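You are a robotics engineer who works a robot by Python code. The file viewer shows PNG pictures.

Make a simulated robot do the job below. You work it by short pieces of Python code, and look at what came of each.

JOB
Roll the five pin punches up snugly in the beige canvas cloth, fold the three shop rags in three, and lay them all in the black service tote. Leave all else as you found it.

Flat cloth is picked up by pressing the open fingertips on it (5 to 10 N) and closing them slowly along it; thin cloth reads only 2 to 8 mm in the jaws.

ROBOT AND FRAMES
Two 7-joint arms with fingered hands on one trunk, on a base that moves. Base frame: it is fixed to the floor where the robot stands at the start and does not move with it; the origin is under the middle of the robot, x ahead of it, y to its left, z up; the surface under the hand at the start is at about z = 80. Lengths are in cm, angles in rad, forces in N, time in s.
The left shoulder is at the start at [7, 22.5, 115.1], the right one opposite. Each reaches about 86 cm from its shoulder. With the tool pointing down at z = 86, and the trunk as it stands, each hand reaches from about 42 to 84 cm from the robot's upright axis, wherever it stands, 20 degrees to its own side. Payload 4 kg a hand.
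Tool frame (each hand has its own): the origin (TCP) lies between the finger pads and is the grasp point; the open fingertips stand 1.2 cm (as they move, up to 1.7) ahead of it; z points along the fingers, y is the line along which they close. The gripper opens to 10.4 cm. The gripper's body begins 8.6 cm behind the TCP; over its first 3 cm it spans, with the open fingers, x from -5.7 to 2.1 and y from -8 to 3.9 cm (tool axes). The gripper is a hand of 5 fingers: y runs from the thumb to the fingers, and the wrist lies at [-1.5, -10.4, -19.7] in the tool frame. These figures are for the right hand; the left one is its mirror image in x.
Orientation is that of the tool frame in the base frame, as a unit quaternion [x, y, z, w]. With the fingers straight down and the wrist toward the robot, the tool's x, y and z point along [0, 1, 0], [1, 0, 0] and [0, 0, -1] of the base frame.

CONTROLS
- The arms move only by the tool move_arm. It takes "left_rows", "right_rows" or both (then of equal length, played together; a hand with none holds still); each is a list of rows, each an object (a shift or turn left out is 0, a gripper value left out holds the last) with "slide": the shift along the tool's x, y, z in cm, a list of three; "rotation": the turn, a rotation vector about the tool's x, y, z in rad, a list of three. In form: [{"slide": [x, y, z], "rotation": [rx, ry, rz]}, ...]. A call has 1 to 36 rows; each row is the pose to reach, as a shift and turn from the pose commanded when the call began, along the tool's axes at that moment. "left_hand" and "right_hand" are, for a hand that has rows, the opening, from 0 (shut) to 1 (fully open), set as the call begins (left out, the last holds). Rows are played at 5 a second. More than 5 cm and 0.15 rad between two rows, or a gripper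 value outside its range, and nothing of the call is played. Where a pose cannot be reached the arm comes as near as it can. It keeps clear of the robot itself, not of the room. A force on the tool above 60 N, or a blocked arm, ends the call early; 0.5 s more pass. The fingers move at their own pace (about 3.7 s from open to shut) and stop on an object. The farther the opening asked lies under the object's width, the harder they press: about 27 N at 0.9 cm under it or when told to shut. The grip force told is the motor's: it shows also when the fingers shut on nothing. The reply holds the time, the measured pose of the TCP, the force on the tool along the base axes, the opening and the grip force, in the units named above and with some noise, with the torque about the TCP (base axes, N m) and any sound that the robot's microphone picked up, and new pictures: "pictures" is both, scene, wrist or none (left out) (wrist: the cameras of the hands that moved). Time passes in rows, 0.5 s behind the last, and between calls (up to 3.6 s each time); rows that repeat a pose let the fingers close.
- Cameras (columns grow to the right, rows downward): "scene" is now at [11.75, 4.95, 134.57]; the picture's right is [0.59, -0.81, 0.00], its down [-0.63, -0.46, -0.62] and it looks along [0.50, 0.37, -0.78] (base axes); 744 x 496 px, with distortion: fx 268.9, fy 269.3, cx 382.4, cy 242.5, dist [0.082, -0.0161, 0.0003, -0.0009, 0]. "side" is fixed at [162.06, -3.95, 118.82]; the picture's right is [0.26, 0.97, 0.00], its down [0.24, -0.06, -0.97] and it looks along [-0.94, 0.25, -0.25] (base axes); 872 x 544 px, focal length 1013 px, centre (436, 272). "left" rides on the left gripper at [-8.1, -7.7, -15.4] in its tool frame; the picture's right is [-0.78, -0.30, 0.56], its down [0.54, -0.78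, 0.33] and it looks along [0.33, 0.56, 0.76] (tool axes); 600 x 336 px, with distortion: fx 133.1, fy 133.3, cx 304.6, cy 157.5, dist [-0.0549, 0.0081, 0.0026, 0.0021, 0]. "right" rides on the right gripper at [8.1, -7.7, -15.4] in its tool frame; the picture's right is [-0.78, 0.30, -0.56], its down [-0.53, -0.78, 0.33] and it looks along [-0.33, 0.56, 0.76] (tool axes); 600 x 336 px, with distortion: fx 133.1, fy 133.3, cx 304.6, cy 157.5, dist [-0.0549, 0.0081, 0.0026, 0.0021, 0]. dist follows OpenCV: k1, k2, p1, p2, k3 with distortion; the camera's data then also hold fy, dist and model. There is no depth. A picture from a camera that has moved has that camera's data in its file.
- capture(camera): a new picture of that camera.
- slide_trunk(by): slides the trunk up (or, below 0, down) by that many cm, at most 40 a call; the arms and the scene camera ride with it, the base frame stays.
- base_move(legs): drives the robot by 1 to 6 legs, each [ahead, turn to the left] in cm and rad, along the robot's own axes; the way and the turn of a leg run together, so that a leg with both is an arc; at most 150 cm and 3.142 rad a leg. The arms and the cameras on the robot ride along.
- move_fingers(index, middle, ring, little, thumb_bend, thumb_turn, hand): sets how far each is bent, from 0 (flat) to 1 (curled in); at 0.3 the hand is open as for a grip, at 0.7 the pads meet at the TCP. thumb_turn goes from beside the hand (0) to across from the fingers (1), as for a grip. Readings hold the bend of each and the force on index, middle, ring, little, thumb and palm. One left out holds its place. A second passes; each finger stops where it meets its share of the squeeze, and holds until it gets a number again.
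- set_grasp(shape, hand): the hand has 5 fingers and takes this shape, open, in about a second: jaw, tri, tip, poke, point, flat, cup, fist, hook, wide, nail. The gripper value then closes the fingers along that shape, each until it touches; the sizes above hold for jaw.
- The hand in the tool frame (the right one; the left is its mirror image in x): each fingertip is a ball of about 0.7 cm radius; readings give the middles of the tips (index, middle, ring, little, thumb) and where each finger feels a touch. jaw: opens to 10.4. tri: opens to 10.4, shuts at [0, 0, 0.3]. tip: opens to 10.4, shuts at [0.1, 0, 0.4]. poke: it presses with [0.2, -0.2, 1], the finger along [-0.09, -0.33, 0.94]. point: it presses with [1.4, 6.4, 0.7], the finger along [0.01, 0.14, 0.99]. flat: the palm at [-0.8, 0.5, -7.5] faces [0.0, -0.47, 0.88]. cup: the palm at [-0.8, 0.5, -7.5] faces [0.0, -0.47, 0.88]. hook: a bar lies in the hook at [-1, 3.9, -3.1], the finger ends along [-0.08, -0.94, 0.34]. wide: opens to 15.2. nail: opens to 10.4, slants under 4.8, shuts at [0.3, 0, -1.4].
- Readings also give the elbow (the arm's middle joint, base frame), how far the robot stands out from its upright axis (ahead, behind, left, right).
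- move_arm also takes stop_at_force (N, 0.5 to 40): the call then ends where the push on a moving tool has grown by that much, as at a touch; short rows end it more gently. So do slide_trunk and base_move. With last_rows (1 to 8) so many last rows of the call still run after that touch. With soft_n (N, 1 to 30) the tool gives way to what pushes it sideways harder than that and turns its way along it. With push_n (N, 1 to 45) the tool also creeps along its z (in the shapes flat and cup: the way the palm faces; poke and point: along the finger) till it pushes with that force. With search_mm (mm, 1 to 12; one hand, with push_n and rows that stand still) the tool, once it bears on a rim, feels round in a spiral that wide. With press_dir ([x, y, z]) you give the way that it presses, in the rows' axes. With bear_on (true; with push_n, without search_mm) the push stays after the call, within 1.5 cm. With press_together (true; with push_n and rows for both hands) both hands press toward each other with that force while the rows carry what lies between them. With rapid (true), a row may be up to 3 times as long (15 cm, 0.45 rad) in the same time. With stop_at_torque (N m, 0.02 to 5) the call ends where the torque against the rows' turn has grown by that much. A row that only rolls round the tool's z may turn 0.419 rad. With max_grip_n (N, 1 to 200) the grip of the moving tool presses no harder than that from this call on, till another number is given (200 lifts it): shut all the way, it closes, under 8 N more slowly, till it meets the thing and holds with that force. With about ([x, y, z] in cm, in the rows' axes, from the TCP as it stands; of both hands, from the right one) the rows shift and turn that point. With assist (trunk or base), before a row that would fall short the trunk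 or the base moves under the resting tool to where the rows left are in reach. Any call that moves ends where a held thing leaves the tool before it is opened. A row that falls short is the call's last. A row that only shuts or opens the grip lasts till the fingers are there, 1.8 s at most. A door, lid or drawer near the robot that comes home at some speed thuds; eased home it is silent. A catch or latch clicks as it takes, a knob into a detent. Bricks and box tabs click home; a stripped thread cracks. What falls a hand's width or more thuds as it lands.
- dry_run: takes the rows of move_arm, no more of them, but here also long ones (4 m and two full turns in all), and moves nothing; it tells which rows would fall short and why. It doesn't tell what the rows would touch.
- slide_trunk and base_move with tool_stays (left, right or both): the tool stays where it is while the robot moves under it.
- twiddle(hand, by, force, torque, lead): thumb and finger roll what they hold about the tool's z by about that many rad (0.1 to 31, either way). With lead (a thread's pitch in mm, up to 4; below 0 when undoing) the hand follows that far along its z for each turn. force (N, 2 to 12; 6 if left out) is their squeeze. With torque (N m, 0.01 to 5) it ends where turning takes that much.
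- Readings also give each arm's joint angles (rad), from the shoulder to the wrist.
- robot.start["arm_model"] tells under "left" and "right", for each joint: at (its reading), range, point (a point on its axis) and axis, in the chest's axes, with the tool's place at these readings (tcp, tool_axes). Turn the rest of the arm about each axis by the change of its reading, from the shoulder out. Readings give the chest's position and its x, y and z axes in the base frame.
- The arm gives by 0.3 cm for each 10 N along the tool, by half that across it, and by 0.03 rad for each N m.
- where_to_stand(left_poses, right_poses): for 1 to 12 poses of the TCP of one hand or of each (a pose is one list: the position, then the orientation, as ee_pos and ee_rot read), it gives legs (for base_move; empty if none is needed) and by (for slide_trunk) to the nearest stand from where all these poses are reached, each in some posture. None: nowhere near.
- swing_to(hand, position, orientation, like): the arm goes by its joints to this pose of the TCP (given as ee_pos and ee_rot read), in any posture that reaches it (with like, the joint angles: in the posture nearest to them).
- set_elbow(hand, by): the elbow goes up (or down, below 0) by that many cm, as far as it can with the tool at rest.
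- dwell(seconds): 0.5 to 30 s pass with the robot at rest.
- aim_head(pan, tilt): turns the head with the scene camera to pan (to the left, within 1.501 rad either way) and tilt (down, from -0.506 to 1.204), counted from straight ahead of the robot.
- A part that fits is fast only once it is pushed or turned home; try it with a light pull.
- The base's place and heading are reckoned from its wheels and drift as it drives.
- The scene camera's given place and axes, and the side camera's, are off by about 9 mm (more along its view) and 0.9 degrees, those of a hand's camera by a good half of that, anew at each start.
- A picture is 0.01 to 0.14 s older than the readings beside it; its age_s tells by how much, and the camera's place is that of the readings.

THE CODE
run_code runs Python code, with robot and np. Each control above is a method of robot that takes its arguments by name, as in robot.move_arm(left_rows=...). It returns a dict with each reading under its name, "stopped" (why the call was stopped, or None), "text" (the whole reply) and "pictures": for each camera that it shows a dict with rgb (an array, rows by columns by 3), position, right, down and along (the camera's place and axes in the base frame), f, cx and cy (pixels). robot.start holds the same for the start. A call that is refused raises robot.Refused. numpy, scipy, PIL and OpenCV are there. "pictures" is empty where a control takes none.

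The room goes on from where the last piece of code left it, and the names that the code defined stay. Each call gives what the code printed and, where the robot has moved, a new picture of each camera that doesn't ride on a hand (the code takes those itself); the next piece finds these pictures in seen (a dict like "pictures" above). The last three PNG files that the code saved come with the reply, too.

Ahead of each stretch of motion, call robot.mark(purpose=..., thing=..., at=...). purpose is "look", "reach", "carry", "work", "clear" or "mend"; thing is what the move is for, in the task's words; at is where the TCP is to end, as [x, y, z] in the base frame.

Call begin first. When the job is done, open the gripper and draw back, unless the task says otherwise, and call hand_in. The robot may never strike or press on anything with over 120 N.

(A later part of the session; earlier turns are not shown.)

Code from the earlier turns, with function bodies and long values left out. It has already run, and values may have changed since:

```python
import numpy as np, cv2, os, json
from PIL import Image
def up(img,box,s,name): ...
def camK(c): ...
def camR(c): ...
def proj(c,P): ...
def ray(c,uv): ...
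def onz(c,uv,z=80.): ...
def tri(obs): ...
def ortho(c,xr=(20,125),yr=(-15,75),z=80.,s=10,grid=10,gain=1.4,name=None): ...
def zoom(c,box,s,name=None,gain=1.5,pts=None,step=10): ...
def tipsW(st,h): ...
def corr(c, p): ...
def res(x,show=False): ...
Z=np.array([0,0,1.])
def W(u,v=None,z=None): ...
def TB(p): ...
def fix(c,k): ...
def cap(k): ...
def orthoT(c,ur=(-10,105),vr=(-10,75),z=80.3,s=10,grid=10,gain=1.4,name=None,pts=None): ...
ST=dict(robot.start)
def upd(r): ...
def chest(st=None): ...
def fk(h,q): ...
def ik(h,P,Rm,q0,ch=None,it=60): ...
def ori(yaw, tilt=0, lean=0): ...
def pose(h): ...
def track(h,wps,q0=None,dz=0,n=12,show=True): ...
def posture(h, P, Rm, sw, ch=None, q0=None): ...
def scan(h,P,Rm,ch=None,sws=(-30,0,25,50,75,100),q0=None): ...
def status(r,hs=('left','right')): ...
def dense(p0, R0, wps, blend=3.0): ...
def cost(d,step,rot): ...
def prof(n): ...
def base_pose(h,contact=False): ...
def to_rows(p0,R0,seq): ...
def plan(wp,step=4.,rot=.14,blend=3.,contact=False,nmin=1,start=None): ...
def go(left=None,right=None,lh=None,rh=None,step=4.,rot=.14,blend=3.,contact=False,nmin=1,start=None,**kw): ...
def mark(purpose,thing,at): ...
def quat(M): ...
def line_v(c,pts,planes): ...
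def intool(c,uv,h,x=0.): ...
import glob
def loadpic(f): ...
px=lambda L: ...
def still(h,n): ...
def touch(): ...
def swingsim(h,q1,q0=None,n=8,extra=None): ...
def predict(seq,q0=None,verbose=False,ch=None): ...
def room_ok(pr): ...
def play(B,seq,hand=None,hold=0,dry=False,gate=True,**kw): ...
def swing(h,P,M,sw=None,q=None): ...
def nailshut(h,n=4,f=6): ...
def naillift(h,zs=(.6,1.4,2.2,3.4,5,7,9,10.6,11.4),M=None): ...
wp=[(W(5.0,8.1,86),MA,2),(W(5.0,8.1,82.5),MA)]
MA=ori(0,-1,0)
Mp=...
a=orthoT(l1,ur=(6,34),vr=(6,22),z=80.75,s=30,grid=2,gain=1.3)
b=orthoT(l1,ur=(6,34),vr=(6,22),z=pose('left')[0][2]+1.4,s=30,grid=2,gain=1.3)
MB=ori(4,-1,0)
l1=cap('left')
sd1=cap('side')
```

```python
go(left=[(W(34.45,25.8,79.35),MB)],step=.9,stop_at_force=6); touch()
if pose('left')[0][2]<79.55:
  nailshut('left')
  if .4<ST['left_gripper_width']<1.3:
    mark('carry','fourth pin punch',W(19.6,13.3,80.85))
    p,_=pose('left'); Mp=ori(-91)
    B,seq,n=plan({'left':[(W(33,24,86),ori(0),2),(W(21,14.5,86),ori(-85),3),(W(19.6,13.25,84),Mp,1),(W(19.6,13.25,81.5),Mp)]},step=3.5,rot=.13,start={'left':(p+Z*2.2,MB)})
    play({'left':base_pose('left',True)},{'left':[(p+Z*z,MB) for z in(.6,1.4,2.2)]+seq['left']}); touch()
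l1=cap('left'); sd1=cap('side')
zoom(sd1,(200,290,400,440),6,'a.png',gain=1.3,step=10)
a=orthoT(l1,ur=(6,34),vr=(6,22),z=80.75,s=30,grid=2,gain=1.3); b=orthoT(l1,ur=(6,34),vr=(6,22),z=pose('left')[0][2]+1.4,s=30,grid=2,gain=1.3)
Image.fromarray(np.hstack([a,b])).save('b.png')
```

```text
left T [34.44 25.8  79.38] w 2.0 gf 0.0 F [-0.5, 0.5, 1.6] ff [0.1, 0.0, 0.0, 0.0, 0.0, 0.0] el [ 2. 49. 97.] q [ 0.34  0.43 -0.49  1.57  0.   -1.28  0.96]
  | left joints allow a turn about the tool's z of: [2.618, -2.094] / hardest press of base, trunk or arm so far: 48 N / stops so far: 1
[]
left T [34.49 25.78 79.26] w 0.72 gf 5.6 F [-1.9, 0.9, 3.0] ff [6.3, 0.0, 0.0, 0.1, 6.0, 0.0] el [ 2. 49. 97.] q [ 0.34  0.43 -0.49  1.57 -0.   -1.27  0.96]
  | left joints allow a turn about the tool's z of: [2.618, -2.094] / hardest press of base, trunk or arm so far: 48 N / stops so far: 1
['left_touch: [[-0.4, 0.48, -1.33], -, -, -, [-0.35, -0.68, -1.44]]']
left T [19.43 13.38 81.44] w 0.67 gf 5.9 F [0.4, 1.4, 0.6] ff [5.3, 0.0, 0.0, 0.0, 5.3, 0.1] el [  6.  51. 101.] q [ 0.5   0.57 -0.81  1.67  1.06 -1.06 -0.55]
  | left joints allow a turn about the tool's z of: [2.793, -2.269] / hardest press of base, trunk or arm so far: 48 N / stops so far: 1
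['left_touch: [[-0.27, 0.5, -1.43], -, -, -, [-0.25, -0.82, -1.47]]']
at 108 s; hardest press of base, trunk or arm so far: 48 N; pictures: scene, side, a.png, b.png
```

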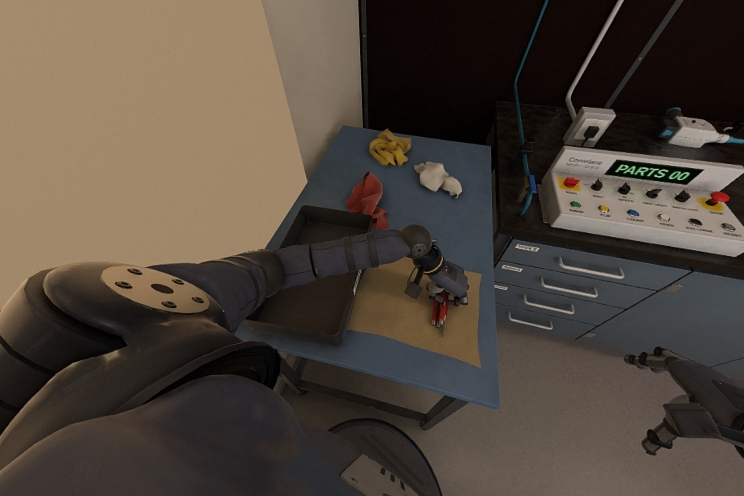

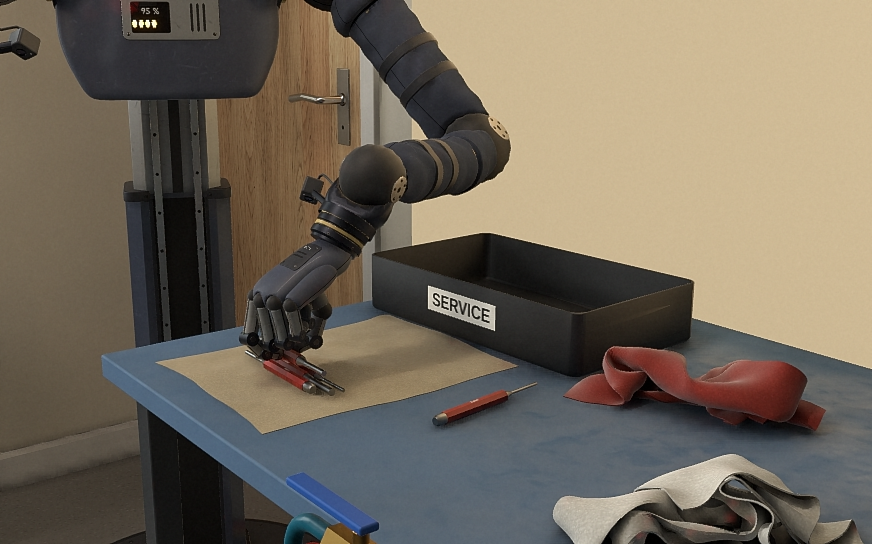

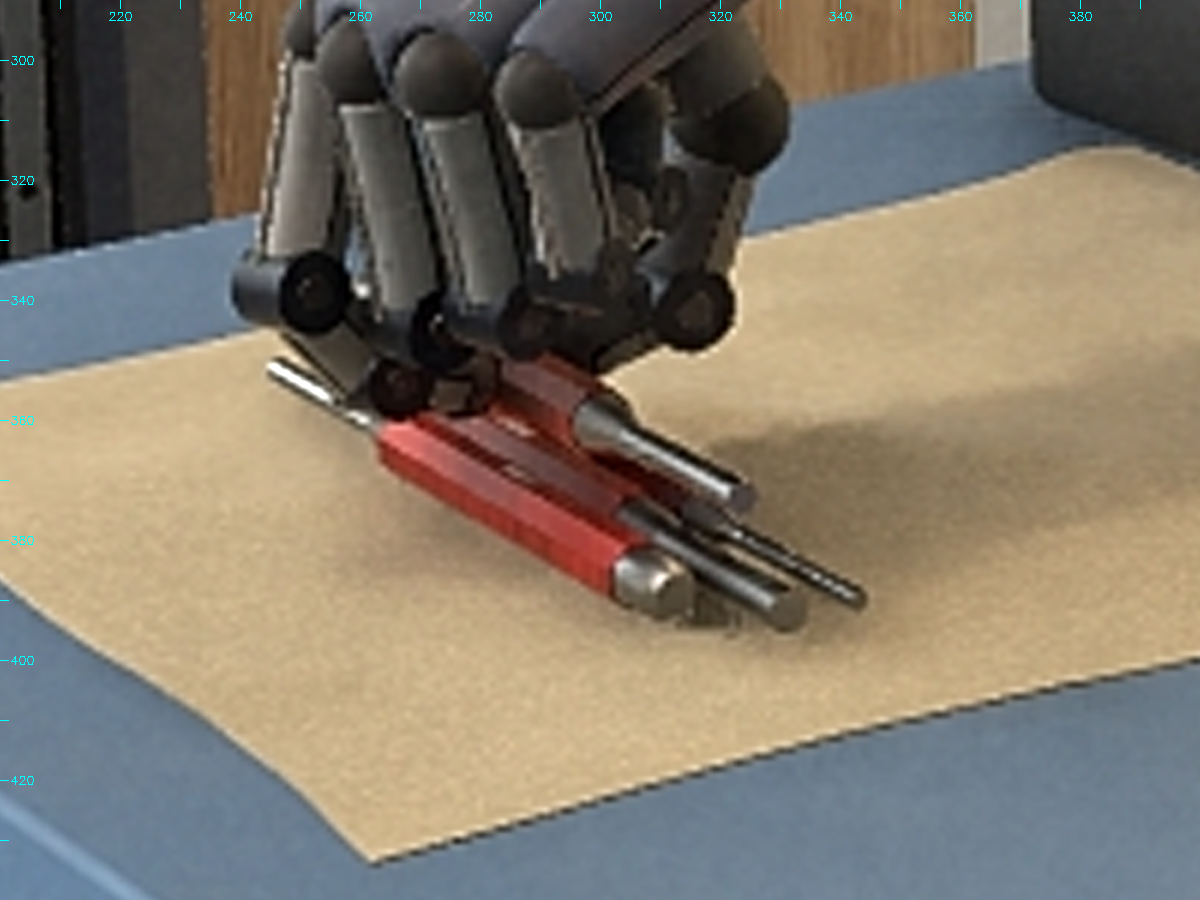

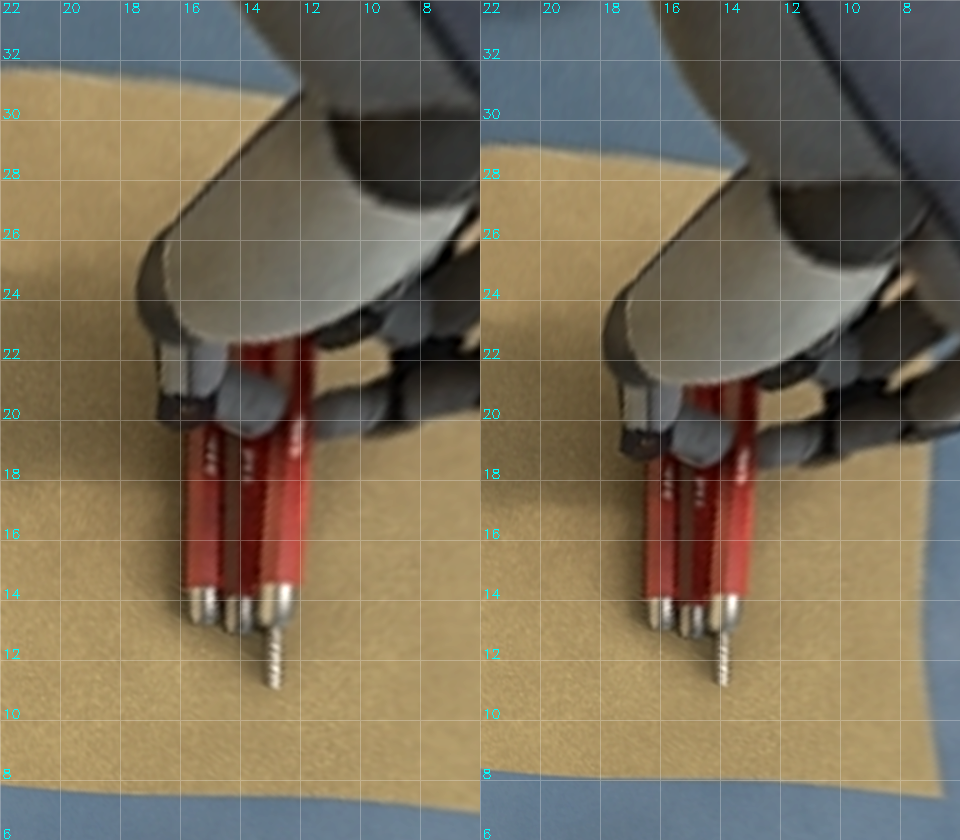

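```python
Mp=ori(-89.5)
go(left=[(W(19.6,13.27,80.75),Mp)],nmin=2); touch()
status(robot.move_arm(**still('left',2),left_hand=0.2),('left',))
mark('reach','fifth pin punch',W(39.6,24.4,79.35))
MC=ori(6.5,-1,0)
go(left=[(W(19.6,13.3,85),Mp,2),(W(37,23,87),ori(-5),3),(W(39.6,24.4,82.5),MC)])
l1=cap('left'); sd1=cap('side')
zoom(sd1,(200,320,400,440),6,'a.png',gain=1.3,step=10)
orthoT(l1,ur=(18,46),vr=(8,36),z=80.6,s=28,grid=2,gain=1.3,name='b.png')
```

```text
left T [19.7  13.3  80.74] w 0.67 gf 6.0 F [-1.5, 0.8, 0.4] ff [5.5, 0.0, 0.0, 0.1, 5.4, 0.0] el [  6.  51. 101.] q [ 0.49  0.56 -0.81  1.65  1.04 -1.04 -0.54]
  | left joints allow a turn about the tool's z of: [2.793, -2.094] / hardest press of base, trunk or arm so far: 48 N / stops so far: 1
['left_touch: [[-0.33, 0.46, -1.45], -, -, -, [-0.3, -0.71, -1.49]]']
left T [19.7  13.28 80.8 ] w 2.06 gf 0.1 F [-2.2, 1.1, 1.2] ff [0.1, 0.0, 0.0, 0.1, 0.0, 0.0] el [  6.  51. 101.] q [ 0.49  0.56 -0.81  1.65  1.04 -1.04 -0.54]
  | left joints allow a turn about the tool's z of: [2.793, -2.094] / hardest press of base, trunk or arm so far: 48 N / stops so far: 1
left T [39.59 24.42 82.47] w 2.09 gf 0.1 F [-0.5, -0.2, -0.1] ff [0.1, 0.0, 0.1, 0.0, 0.1, 0.0] el [ 6. 46. 99.] q [ 0.51  0.39 -0.49  1.42  0.03 -1.3   0.92]
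  | left joints allow a turn about the tool's z of: [2.094, -1.571] / hardest press of base, trunk or arm so far: 48 N / stops so far: 1
at 114 s; hardest press of base, trunk or arm so far: 48 N; pictures: scene, side, a.png, b.png
```

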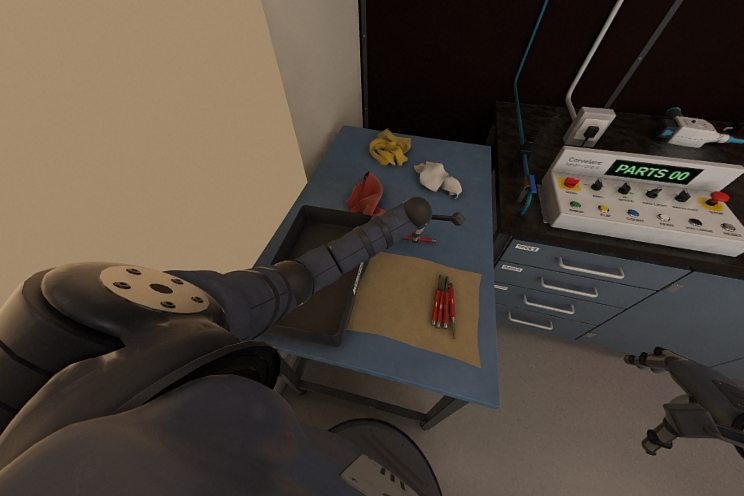

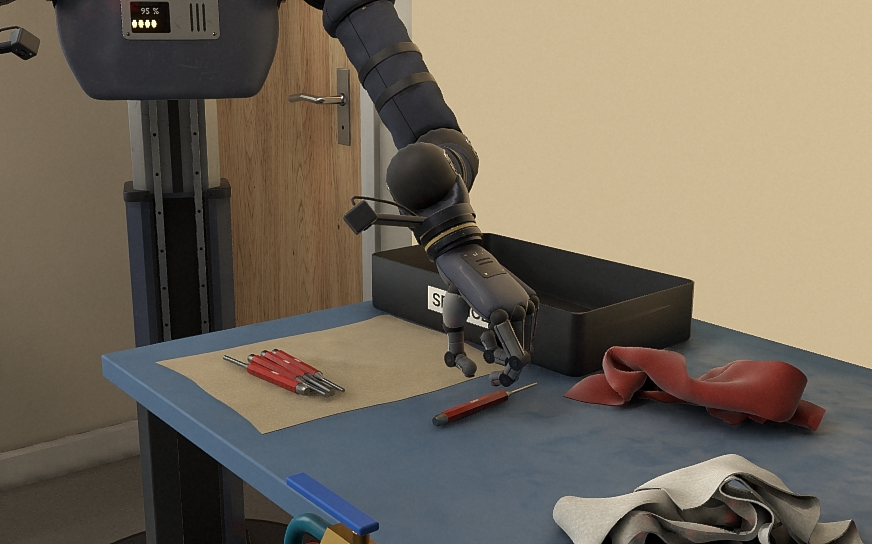

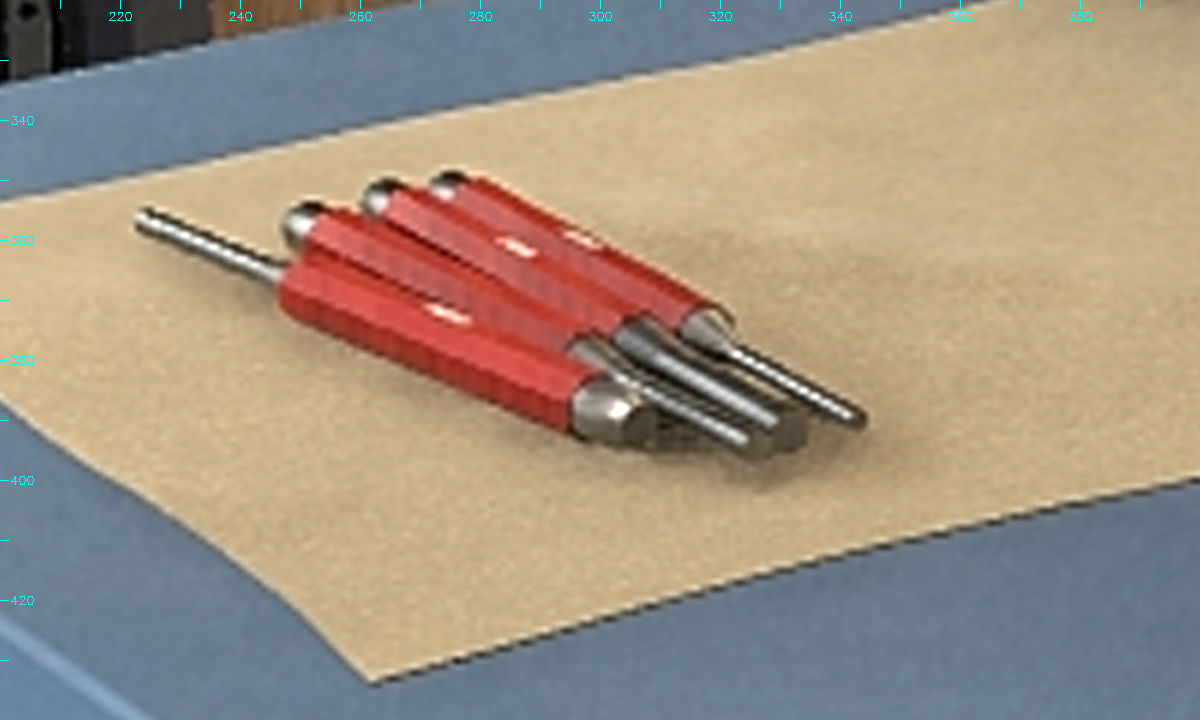

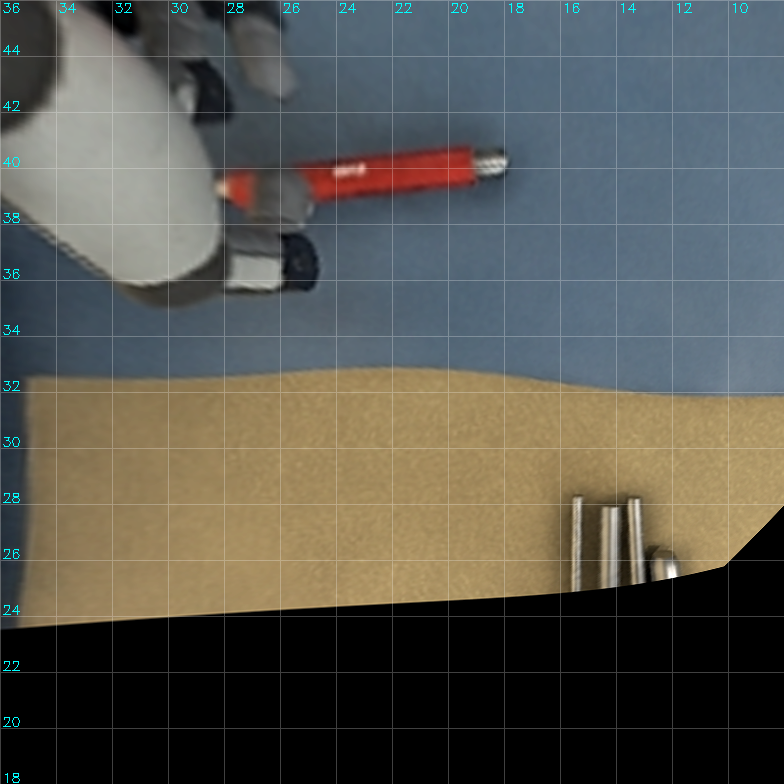

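```python
go(left=[(W(39.6,24.35,79.35),MC)],step=.9,stop_at_force=6); touch()
if pose('left')[0][2]<79.55:
  nailshut('left')
  if .4<ST['left_gripper_width']<1.3:
    mark('carry','fifth pin punch',W(19.8,13.3,80.75))
    p,_=pose('left'); Mp=ori(-87.5)
    B,seq,n=plan({'left':[(W(37,23,86),ori(0),2),(W(21,14.5,86),ori(-83),3),(W(19.8,13.25,84),Mp,1),(W(19.8,13.25,81.4),Mp)]},step=3.5,rot=.13,start={'left':(p+Z*2.2,MC)})
    play({'left':base_pose('left',True)},{'left':[(p+Z*z,MC) for z in(.6,1.4,2.2)]+seq['left']}); touch()
l1=cap('left'); sd1=cap('side')
zoom(sd1,(200,290,400,440),6,'a.png',gain=1.3,step=10)
a=orthoT(l1,ur=(6,34),vr=(6,22),z=80.75,s=30,grid=2,gain=1.3); b=orthoT(l1,ur=(6,34),vr=(6,22),z=pose('left')[0][2]+1.4,s=30,grid=2,gain=1.3)
Image.fromarray(np.hstack([a,b])).save('b.png')
```

```text
left T [39.6  24.31 79.37] w 2.09 gf 0.0 F [-0.9, 0.1, 1.2] ff [0.0, 0.0, 0.1, 0.0, 0.0, 0.0] el [ 5. 45. 99.] q [ 0.49  0.36 -0.5   1.34  0.   -1.22  0.94]
  | left joints allow a turn about the tool's z of: [1.92, -1.396] / hardest press of base, trunk or arm so far: 48 N / stops so far: 1
[]
left T [39.6  24.28 79.26] w 0.78 gf 6.1 F [-0.4, -0.4, 3.0] ff [6.5, 0.1, 0.0, 0.0, 6.1, 0.1] el [ 5. 45. 99.] q [ 0.49  0.36 -0.5   1.33  0.   -1.21  0.95]
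  | left joints allow a turn about the tool's z of: [1.92, -1.396] / hardest press of base, trunk or arm so far: 48 N / stops so far: 1
['left_touch: [[-0.37, 0.54, -1.36], -, -, -, [-0.31, -0.73, -1.58]]']
left T [19.81 13.18 81.25] w 0.67 gf 6.1 F [-1.1, 0.1, -0.3] ff [5.0, 0.0, 0.0, 0.0, 4.9, 0.0] el [  6.  51. 101.] q [ 0.49  0.57 -0.81  1.68  1.   -1.05 -0.46]
  | left joints allow a turn about the tool's z of: [2.793, -2.094] / hardest press of base, trunk or arm so far: 48 N / stops so far: 1
['left_touch: [[-0.31, 0.48, -1.3], -, -, -, [-0.26, -0.69, -1.43]]']
at 122 s; hardest press of base, trunk or arm so far: 48 N; pictures: scene, side, a.png, b.png
```

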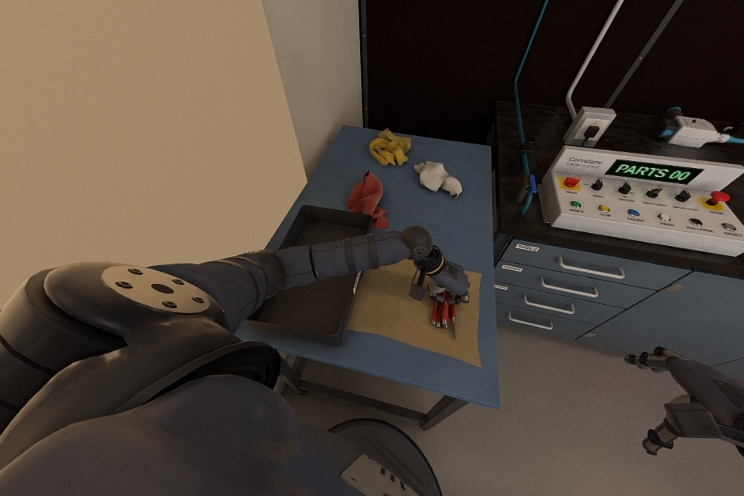

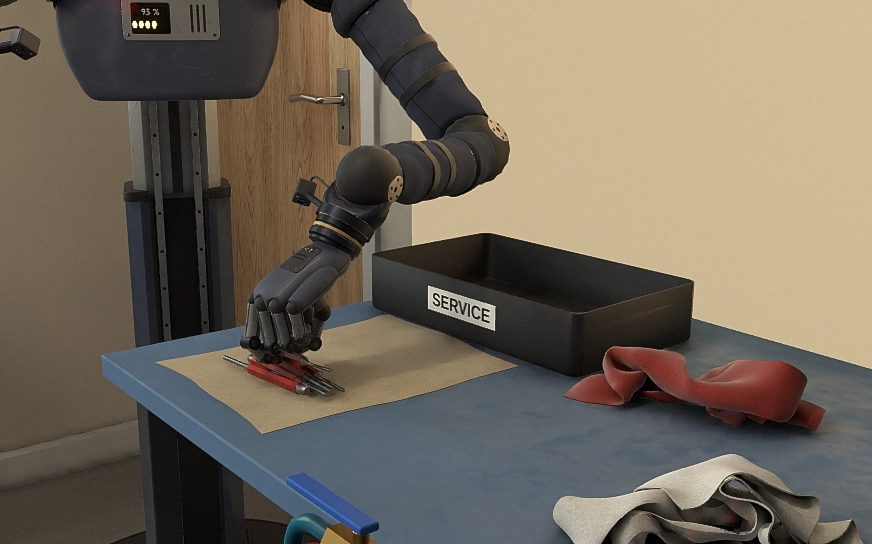

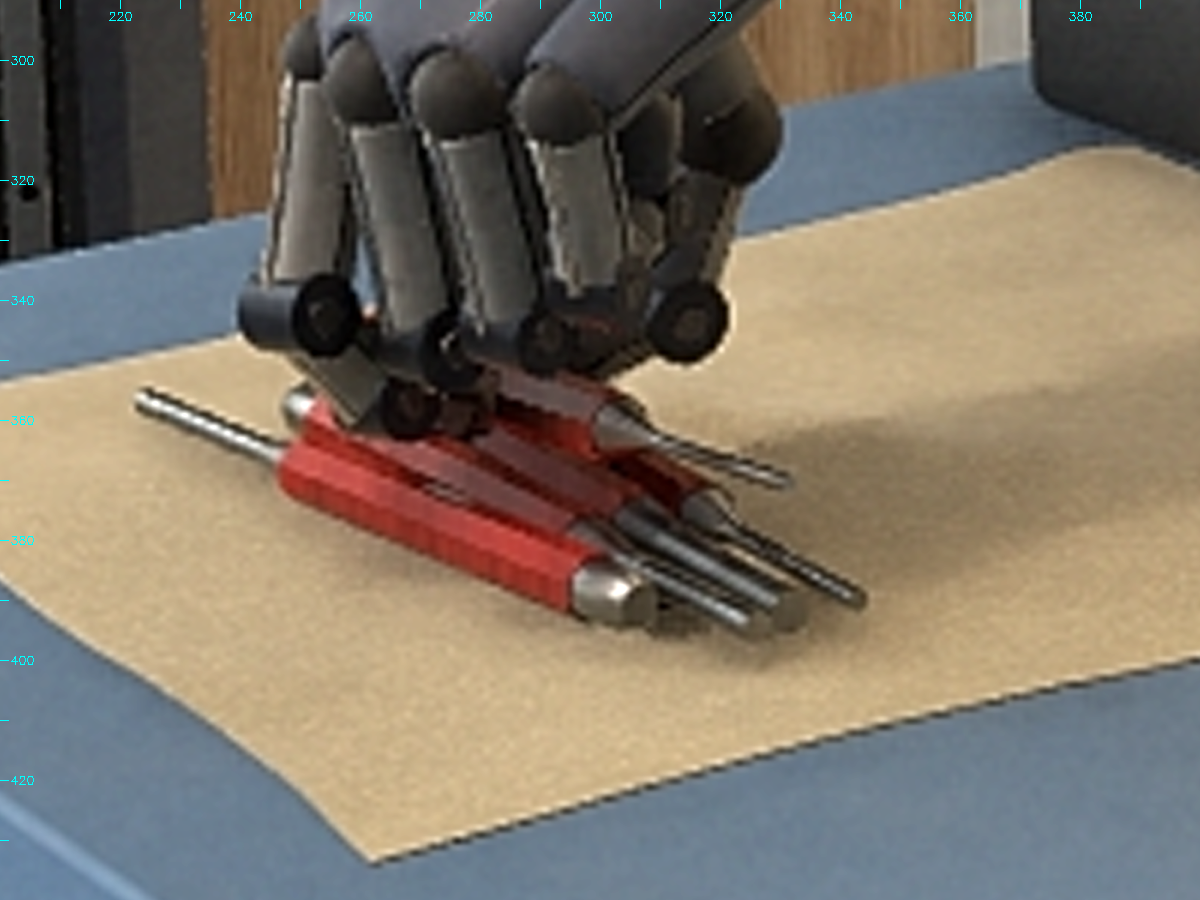

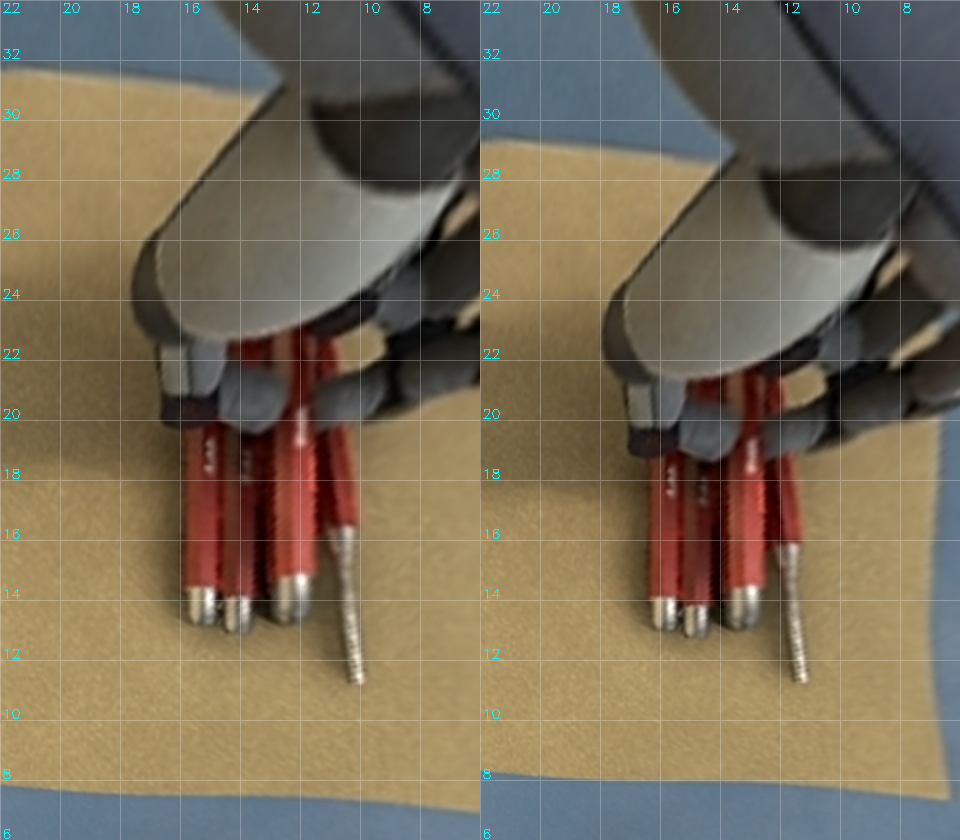

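```python
Mp=ori(-88)
go(left=[(W(19.8,13.25,80.7),Mp)],nmin=2); touch()
mark('clear','fifth pin punch',W(14,22,96))
status(robot.move_arm(**still('left',2),left_hand=0.2),('left',))
go(left=[(W(19.8,13.3,85),Mp,2),(W(16,22,96),ori(-50))])
l1=cap('left'); sd1=cap('side')
zoom(sd1,(200,320,400,440),6,'a.png',gain=1.3,step=10)
mark('look','free floor at the front of the bench',pose('left')[0])
r=upd(robot.aim_head(pan=-1.0,tilt=0.85)); s2=fix(r['pictures']['scene'],'scene')
orthoT(s2,ur=(-110,110),vr=(-170,40),z=0,s=5,grid=20,name='c.png',gain=2)
zoom(s2,(0,0,744,496),1.8,'b.png',gain=1.8,step=40)
```

```text
left T [19.79 13.28 80.79] w 0.67 gf 5.8 F [-0.3, 1.1, -1.1] ff [5.0, 0.0, 0.0, 0.0, 4.9, 0.0] el [  6.  51. 100.] q [ 0.49  0.57 -0.81  1.66  1.03 -1.03 -0.5 ]
  | left joints allow a turn about the tool's z of: [2.793, -2.094] / hardest press of base, trunk or arm so far: 48 N / stops so far: 1
['left_touch: [[-0.34, 0.52, -1.32], -, -, -, [-0.31, -0.65, -1.42]]']
left T [19.79 13.26 80.77] w 2.0 gf 0.0 F [-0.6, 0.1, -0.5] ff [0.0, 0.0, 0.0, 0.0, 0.0, 0.0] el [  6.  51. 100.] q [ 0.49  0.57 -0.81  1.66  1.03 -1.03 -0.5 ]
  | left joints allow a turn about the tool's z of: [2.793, -2.094] / hardest press of base, trunk or arm so far: 48 N / stops so far: 1
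left T [16.   22.02 95.96] w 2.0 gf 0.1 F [-1.0, 1.2, 0.6] ff [0.0, 0.0, 0.1, 0.1, 0.0, 0.0] el [  4.  59. 103.] q [ 0.35  0.8  -0.55  2.37  0.66 -1.44  0.48]
  | left joints allow a turn about the tool's z of: [3.84, -0.698] / hardest press of base, trunk or arm so far: 48 N / stops so far: 1
at 129 s; hardest press of base, trunk or arm so far: 48 N; pictures: scene, side, a.png, c.png, b.png
```

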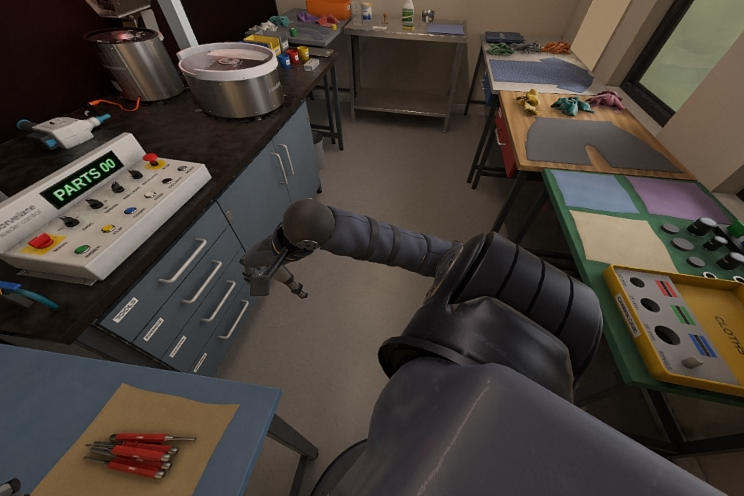

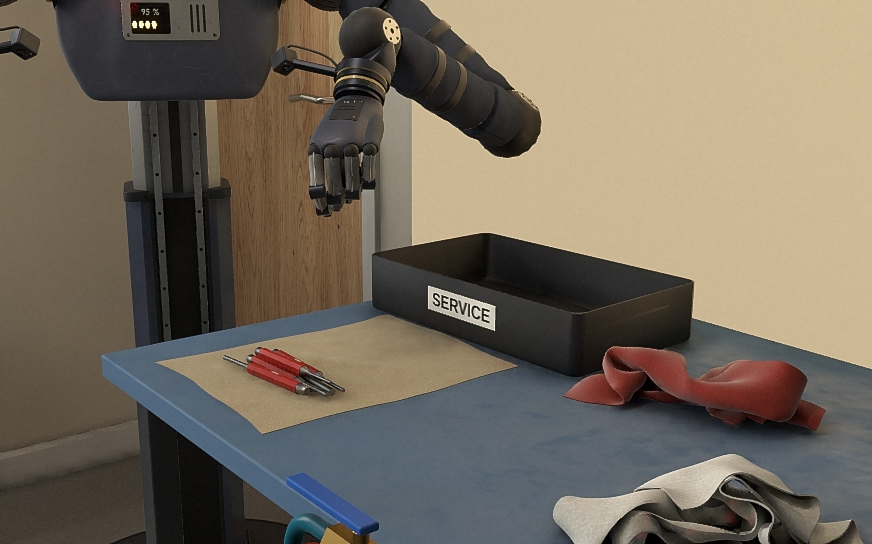

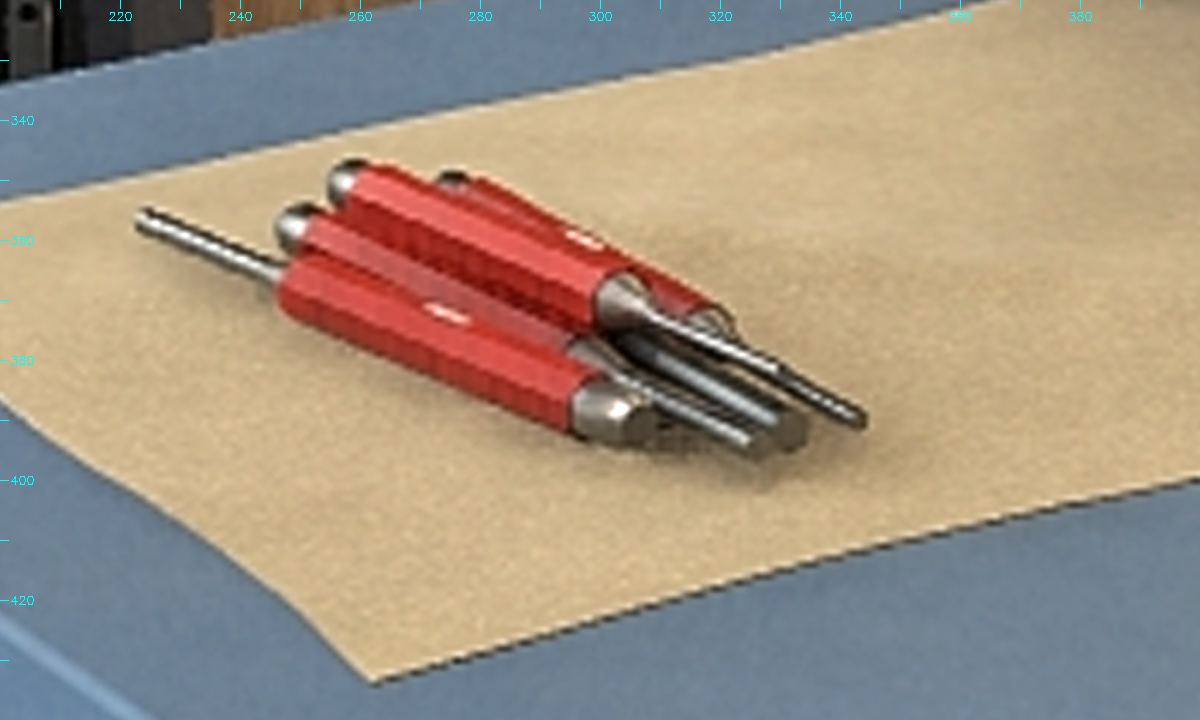

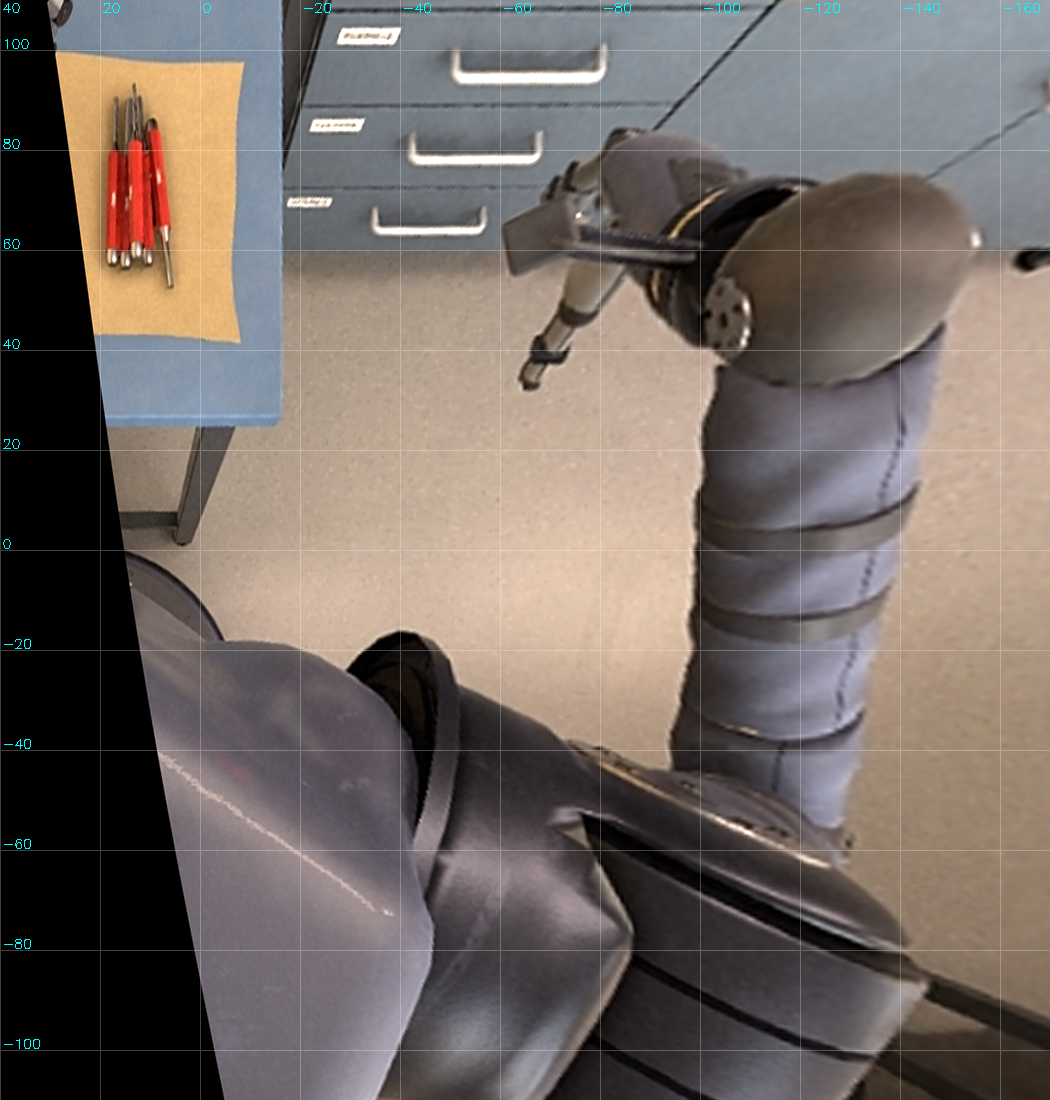

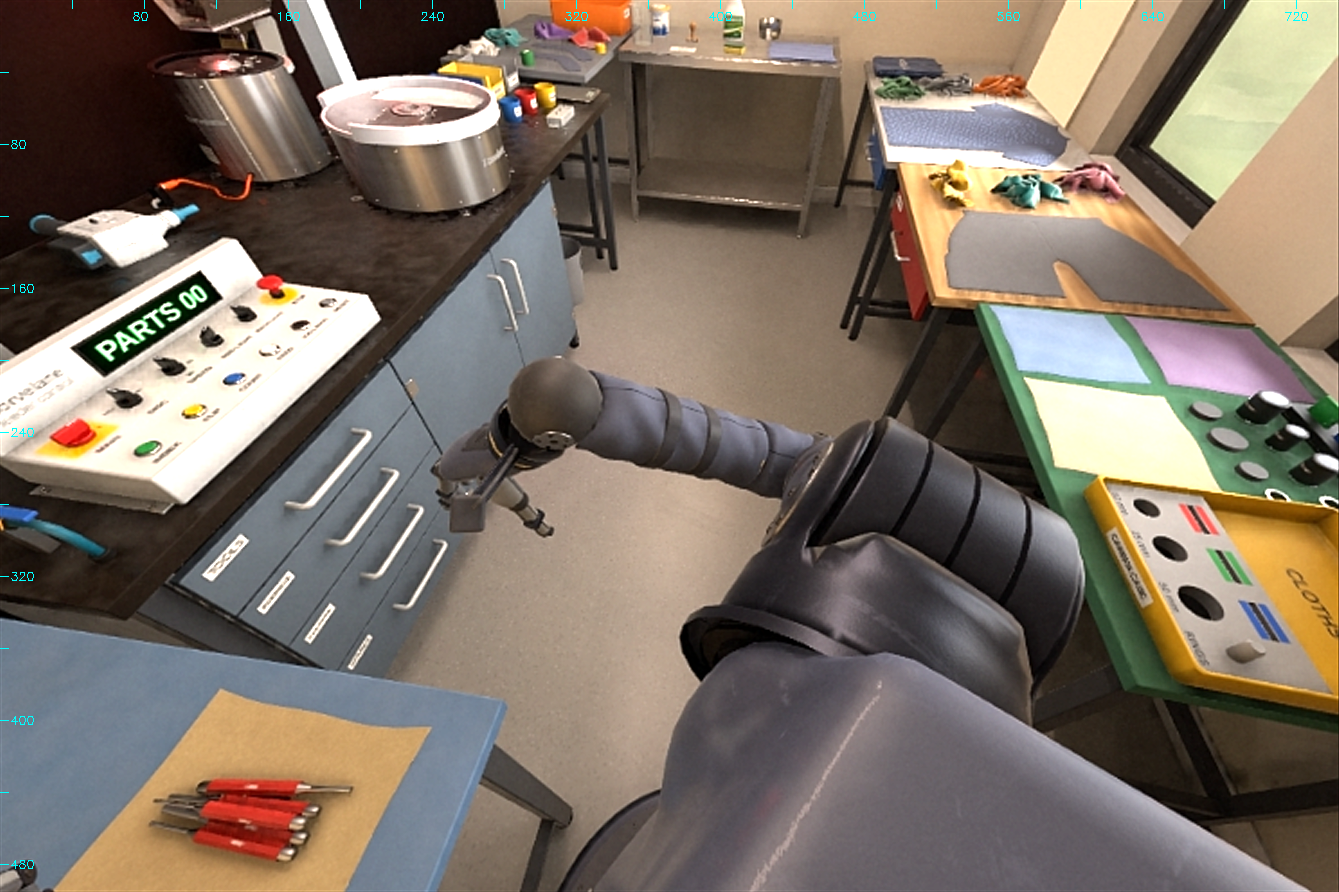

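```python
SP={f:fix(loadpic(f),'scene') for f in sorted(glob.glob('pics/*scene.json'))}
for f,c in list(SP.items())[:4]: print(f,TB(c['position']))
sH=[c for c in SP.values() if c['position'][2]>153][0]
sM=[c for c in SP.values() if 143<c['position'][2]<147][0]
for z in (75,80,85,90): print(z,'green',TB(onz(s2,[(625,383),(543,170),(744,406)],z)).round(0).tolist())
zoom(sH,(470,100,744,380),4.5,'a.png',gain=2.2,step=10)
zoom(s2,(0,100,330,400),4,'b.png',gain=2.2,step=10)
r1=cap('right'); zoom(r1,(0,0,600,336),2.2,'c.png',gain=1.3,step=20)
print(ST['stands out'],TB([*ST['robot x, y, heading'][:2],0]),ST['robot x, y, heading'])
```

```text
pics/000_scene.json [-23.037  26.449 135.041]
pics/001_scene.json [-23.037  26.449 135.041]
pics/005_scene.json [-15.207  23.189 155.01 ]
pics/007_scene.json [-15.644  23.339 155.001]
75 green [[-78.0, -18.0, 75.0], [-80.0, -110.0, 75.0], [-102.0, -18.0, 75.0]]
80 green [[-74.0, -16.0, 80.0], [-76.0, -101.0, 80.0], [-96.0, -16.0, 80.0]]
85 green [[-71.0, -13.0, 85.0], [-72.0, -92.0, 85.0], [-91.0, -14.0, 85.0]]
90 green [[-67.0, -11.0, 90.0], [-68.0, -84.0, 90.0], [-85.0, -12.0, 90.0]]
[51.0, 27.0, 53.0, 53.0] [-28.98   23.712   0.   ] [7.86, 0.22, -0.003]
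at 129 s; hardest press of base, trunk or arm so far: 48 N; pictures: a.png, b.png, c.png
```

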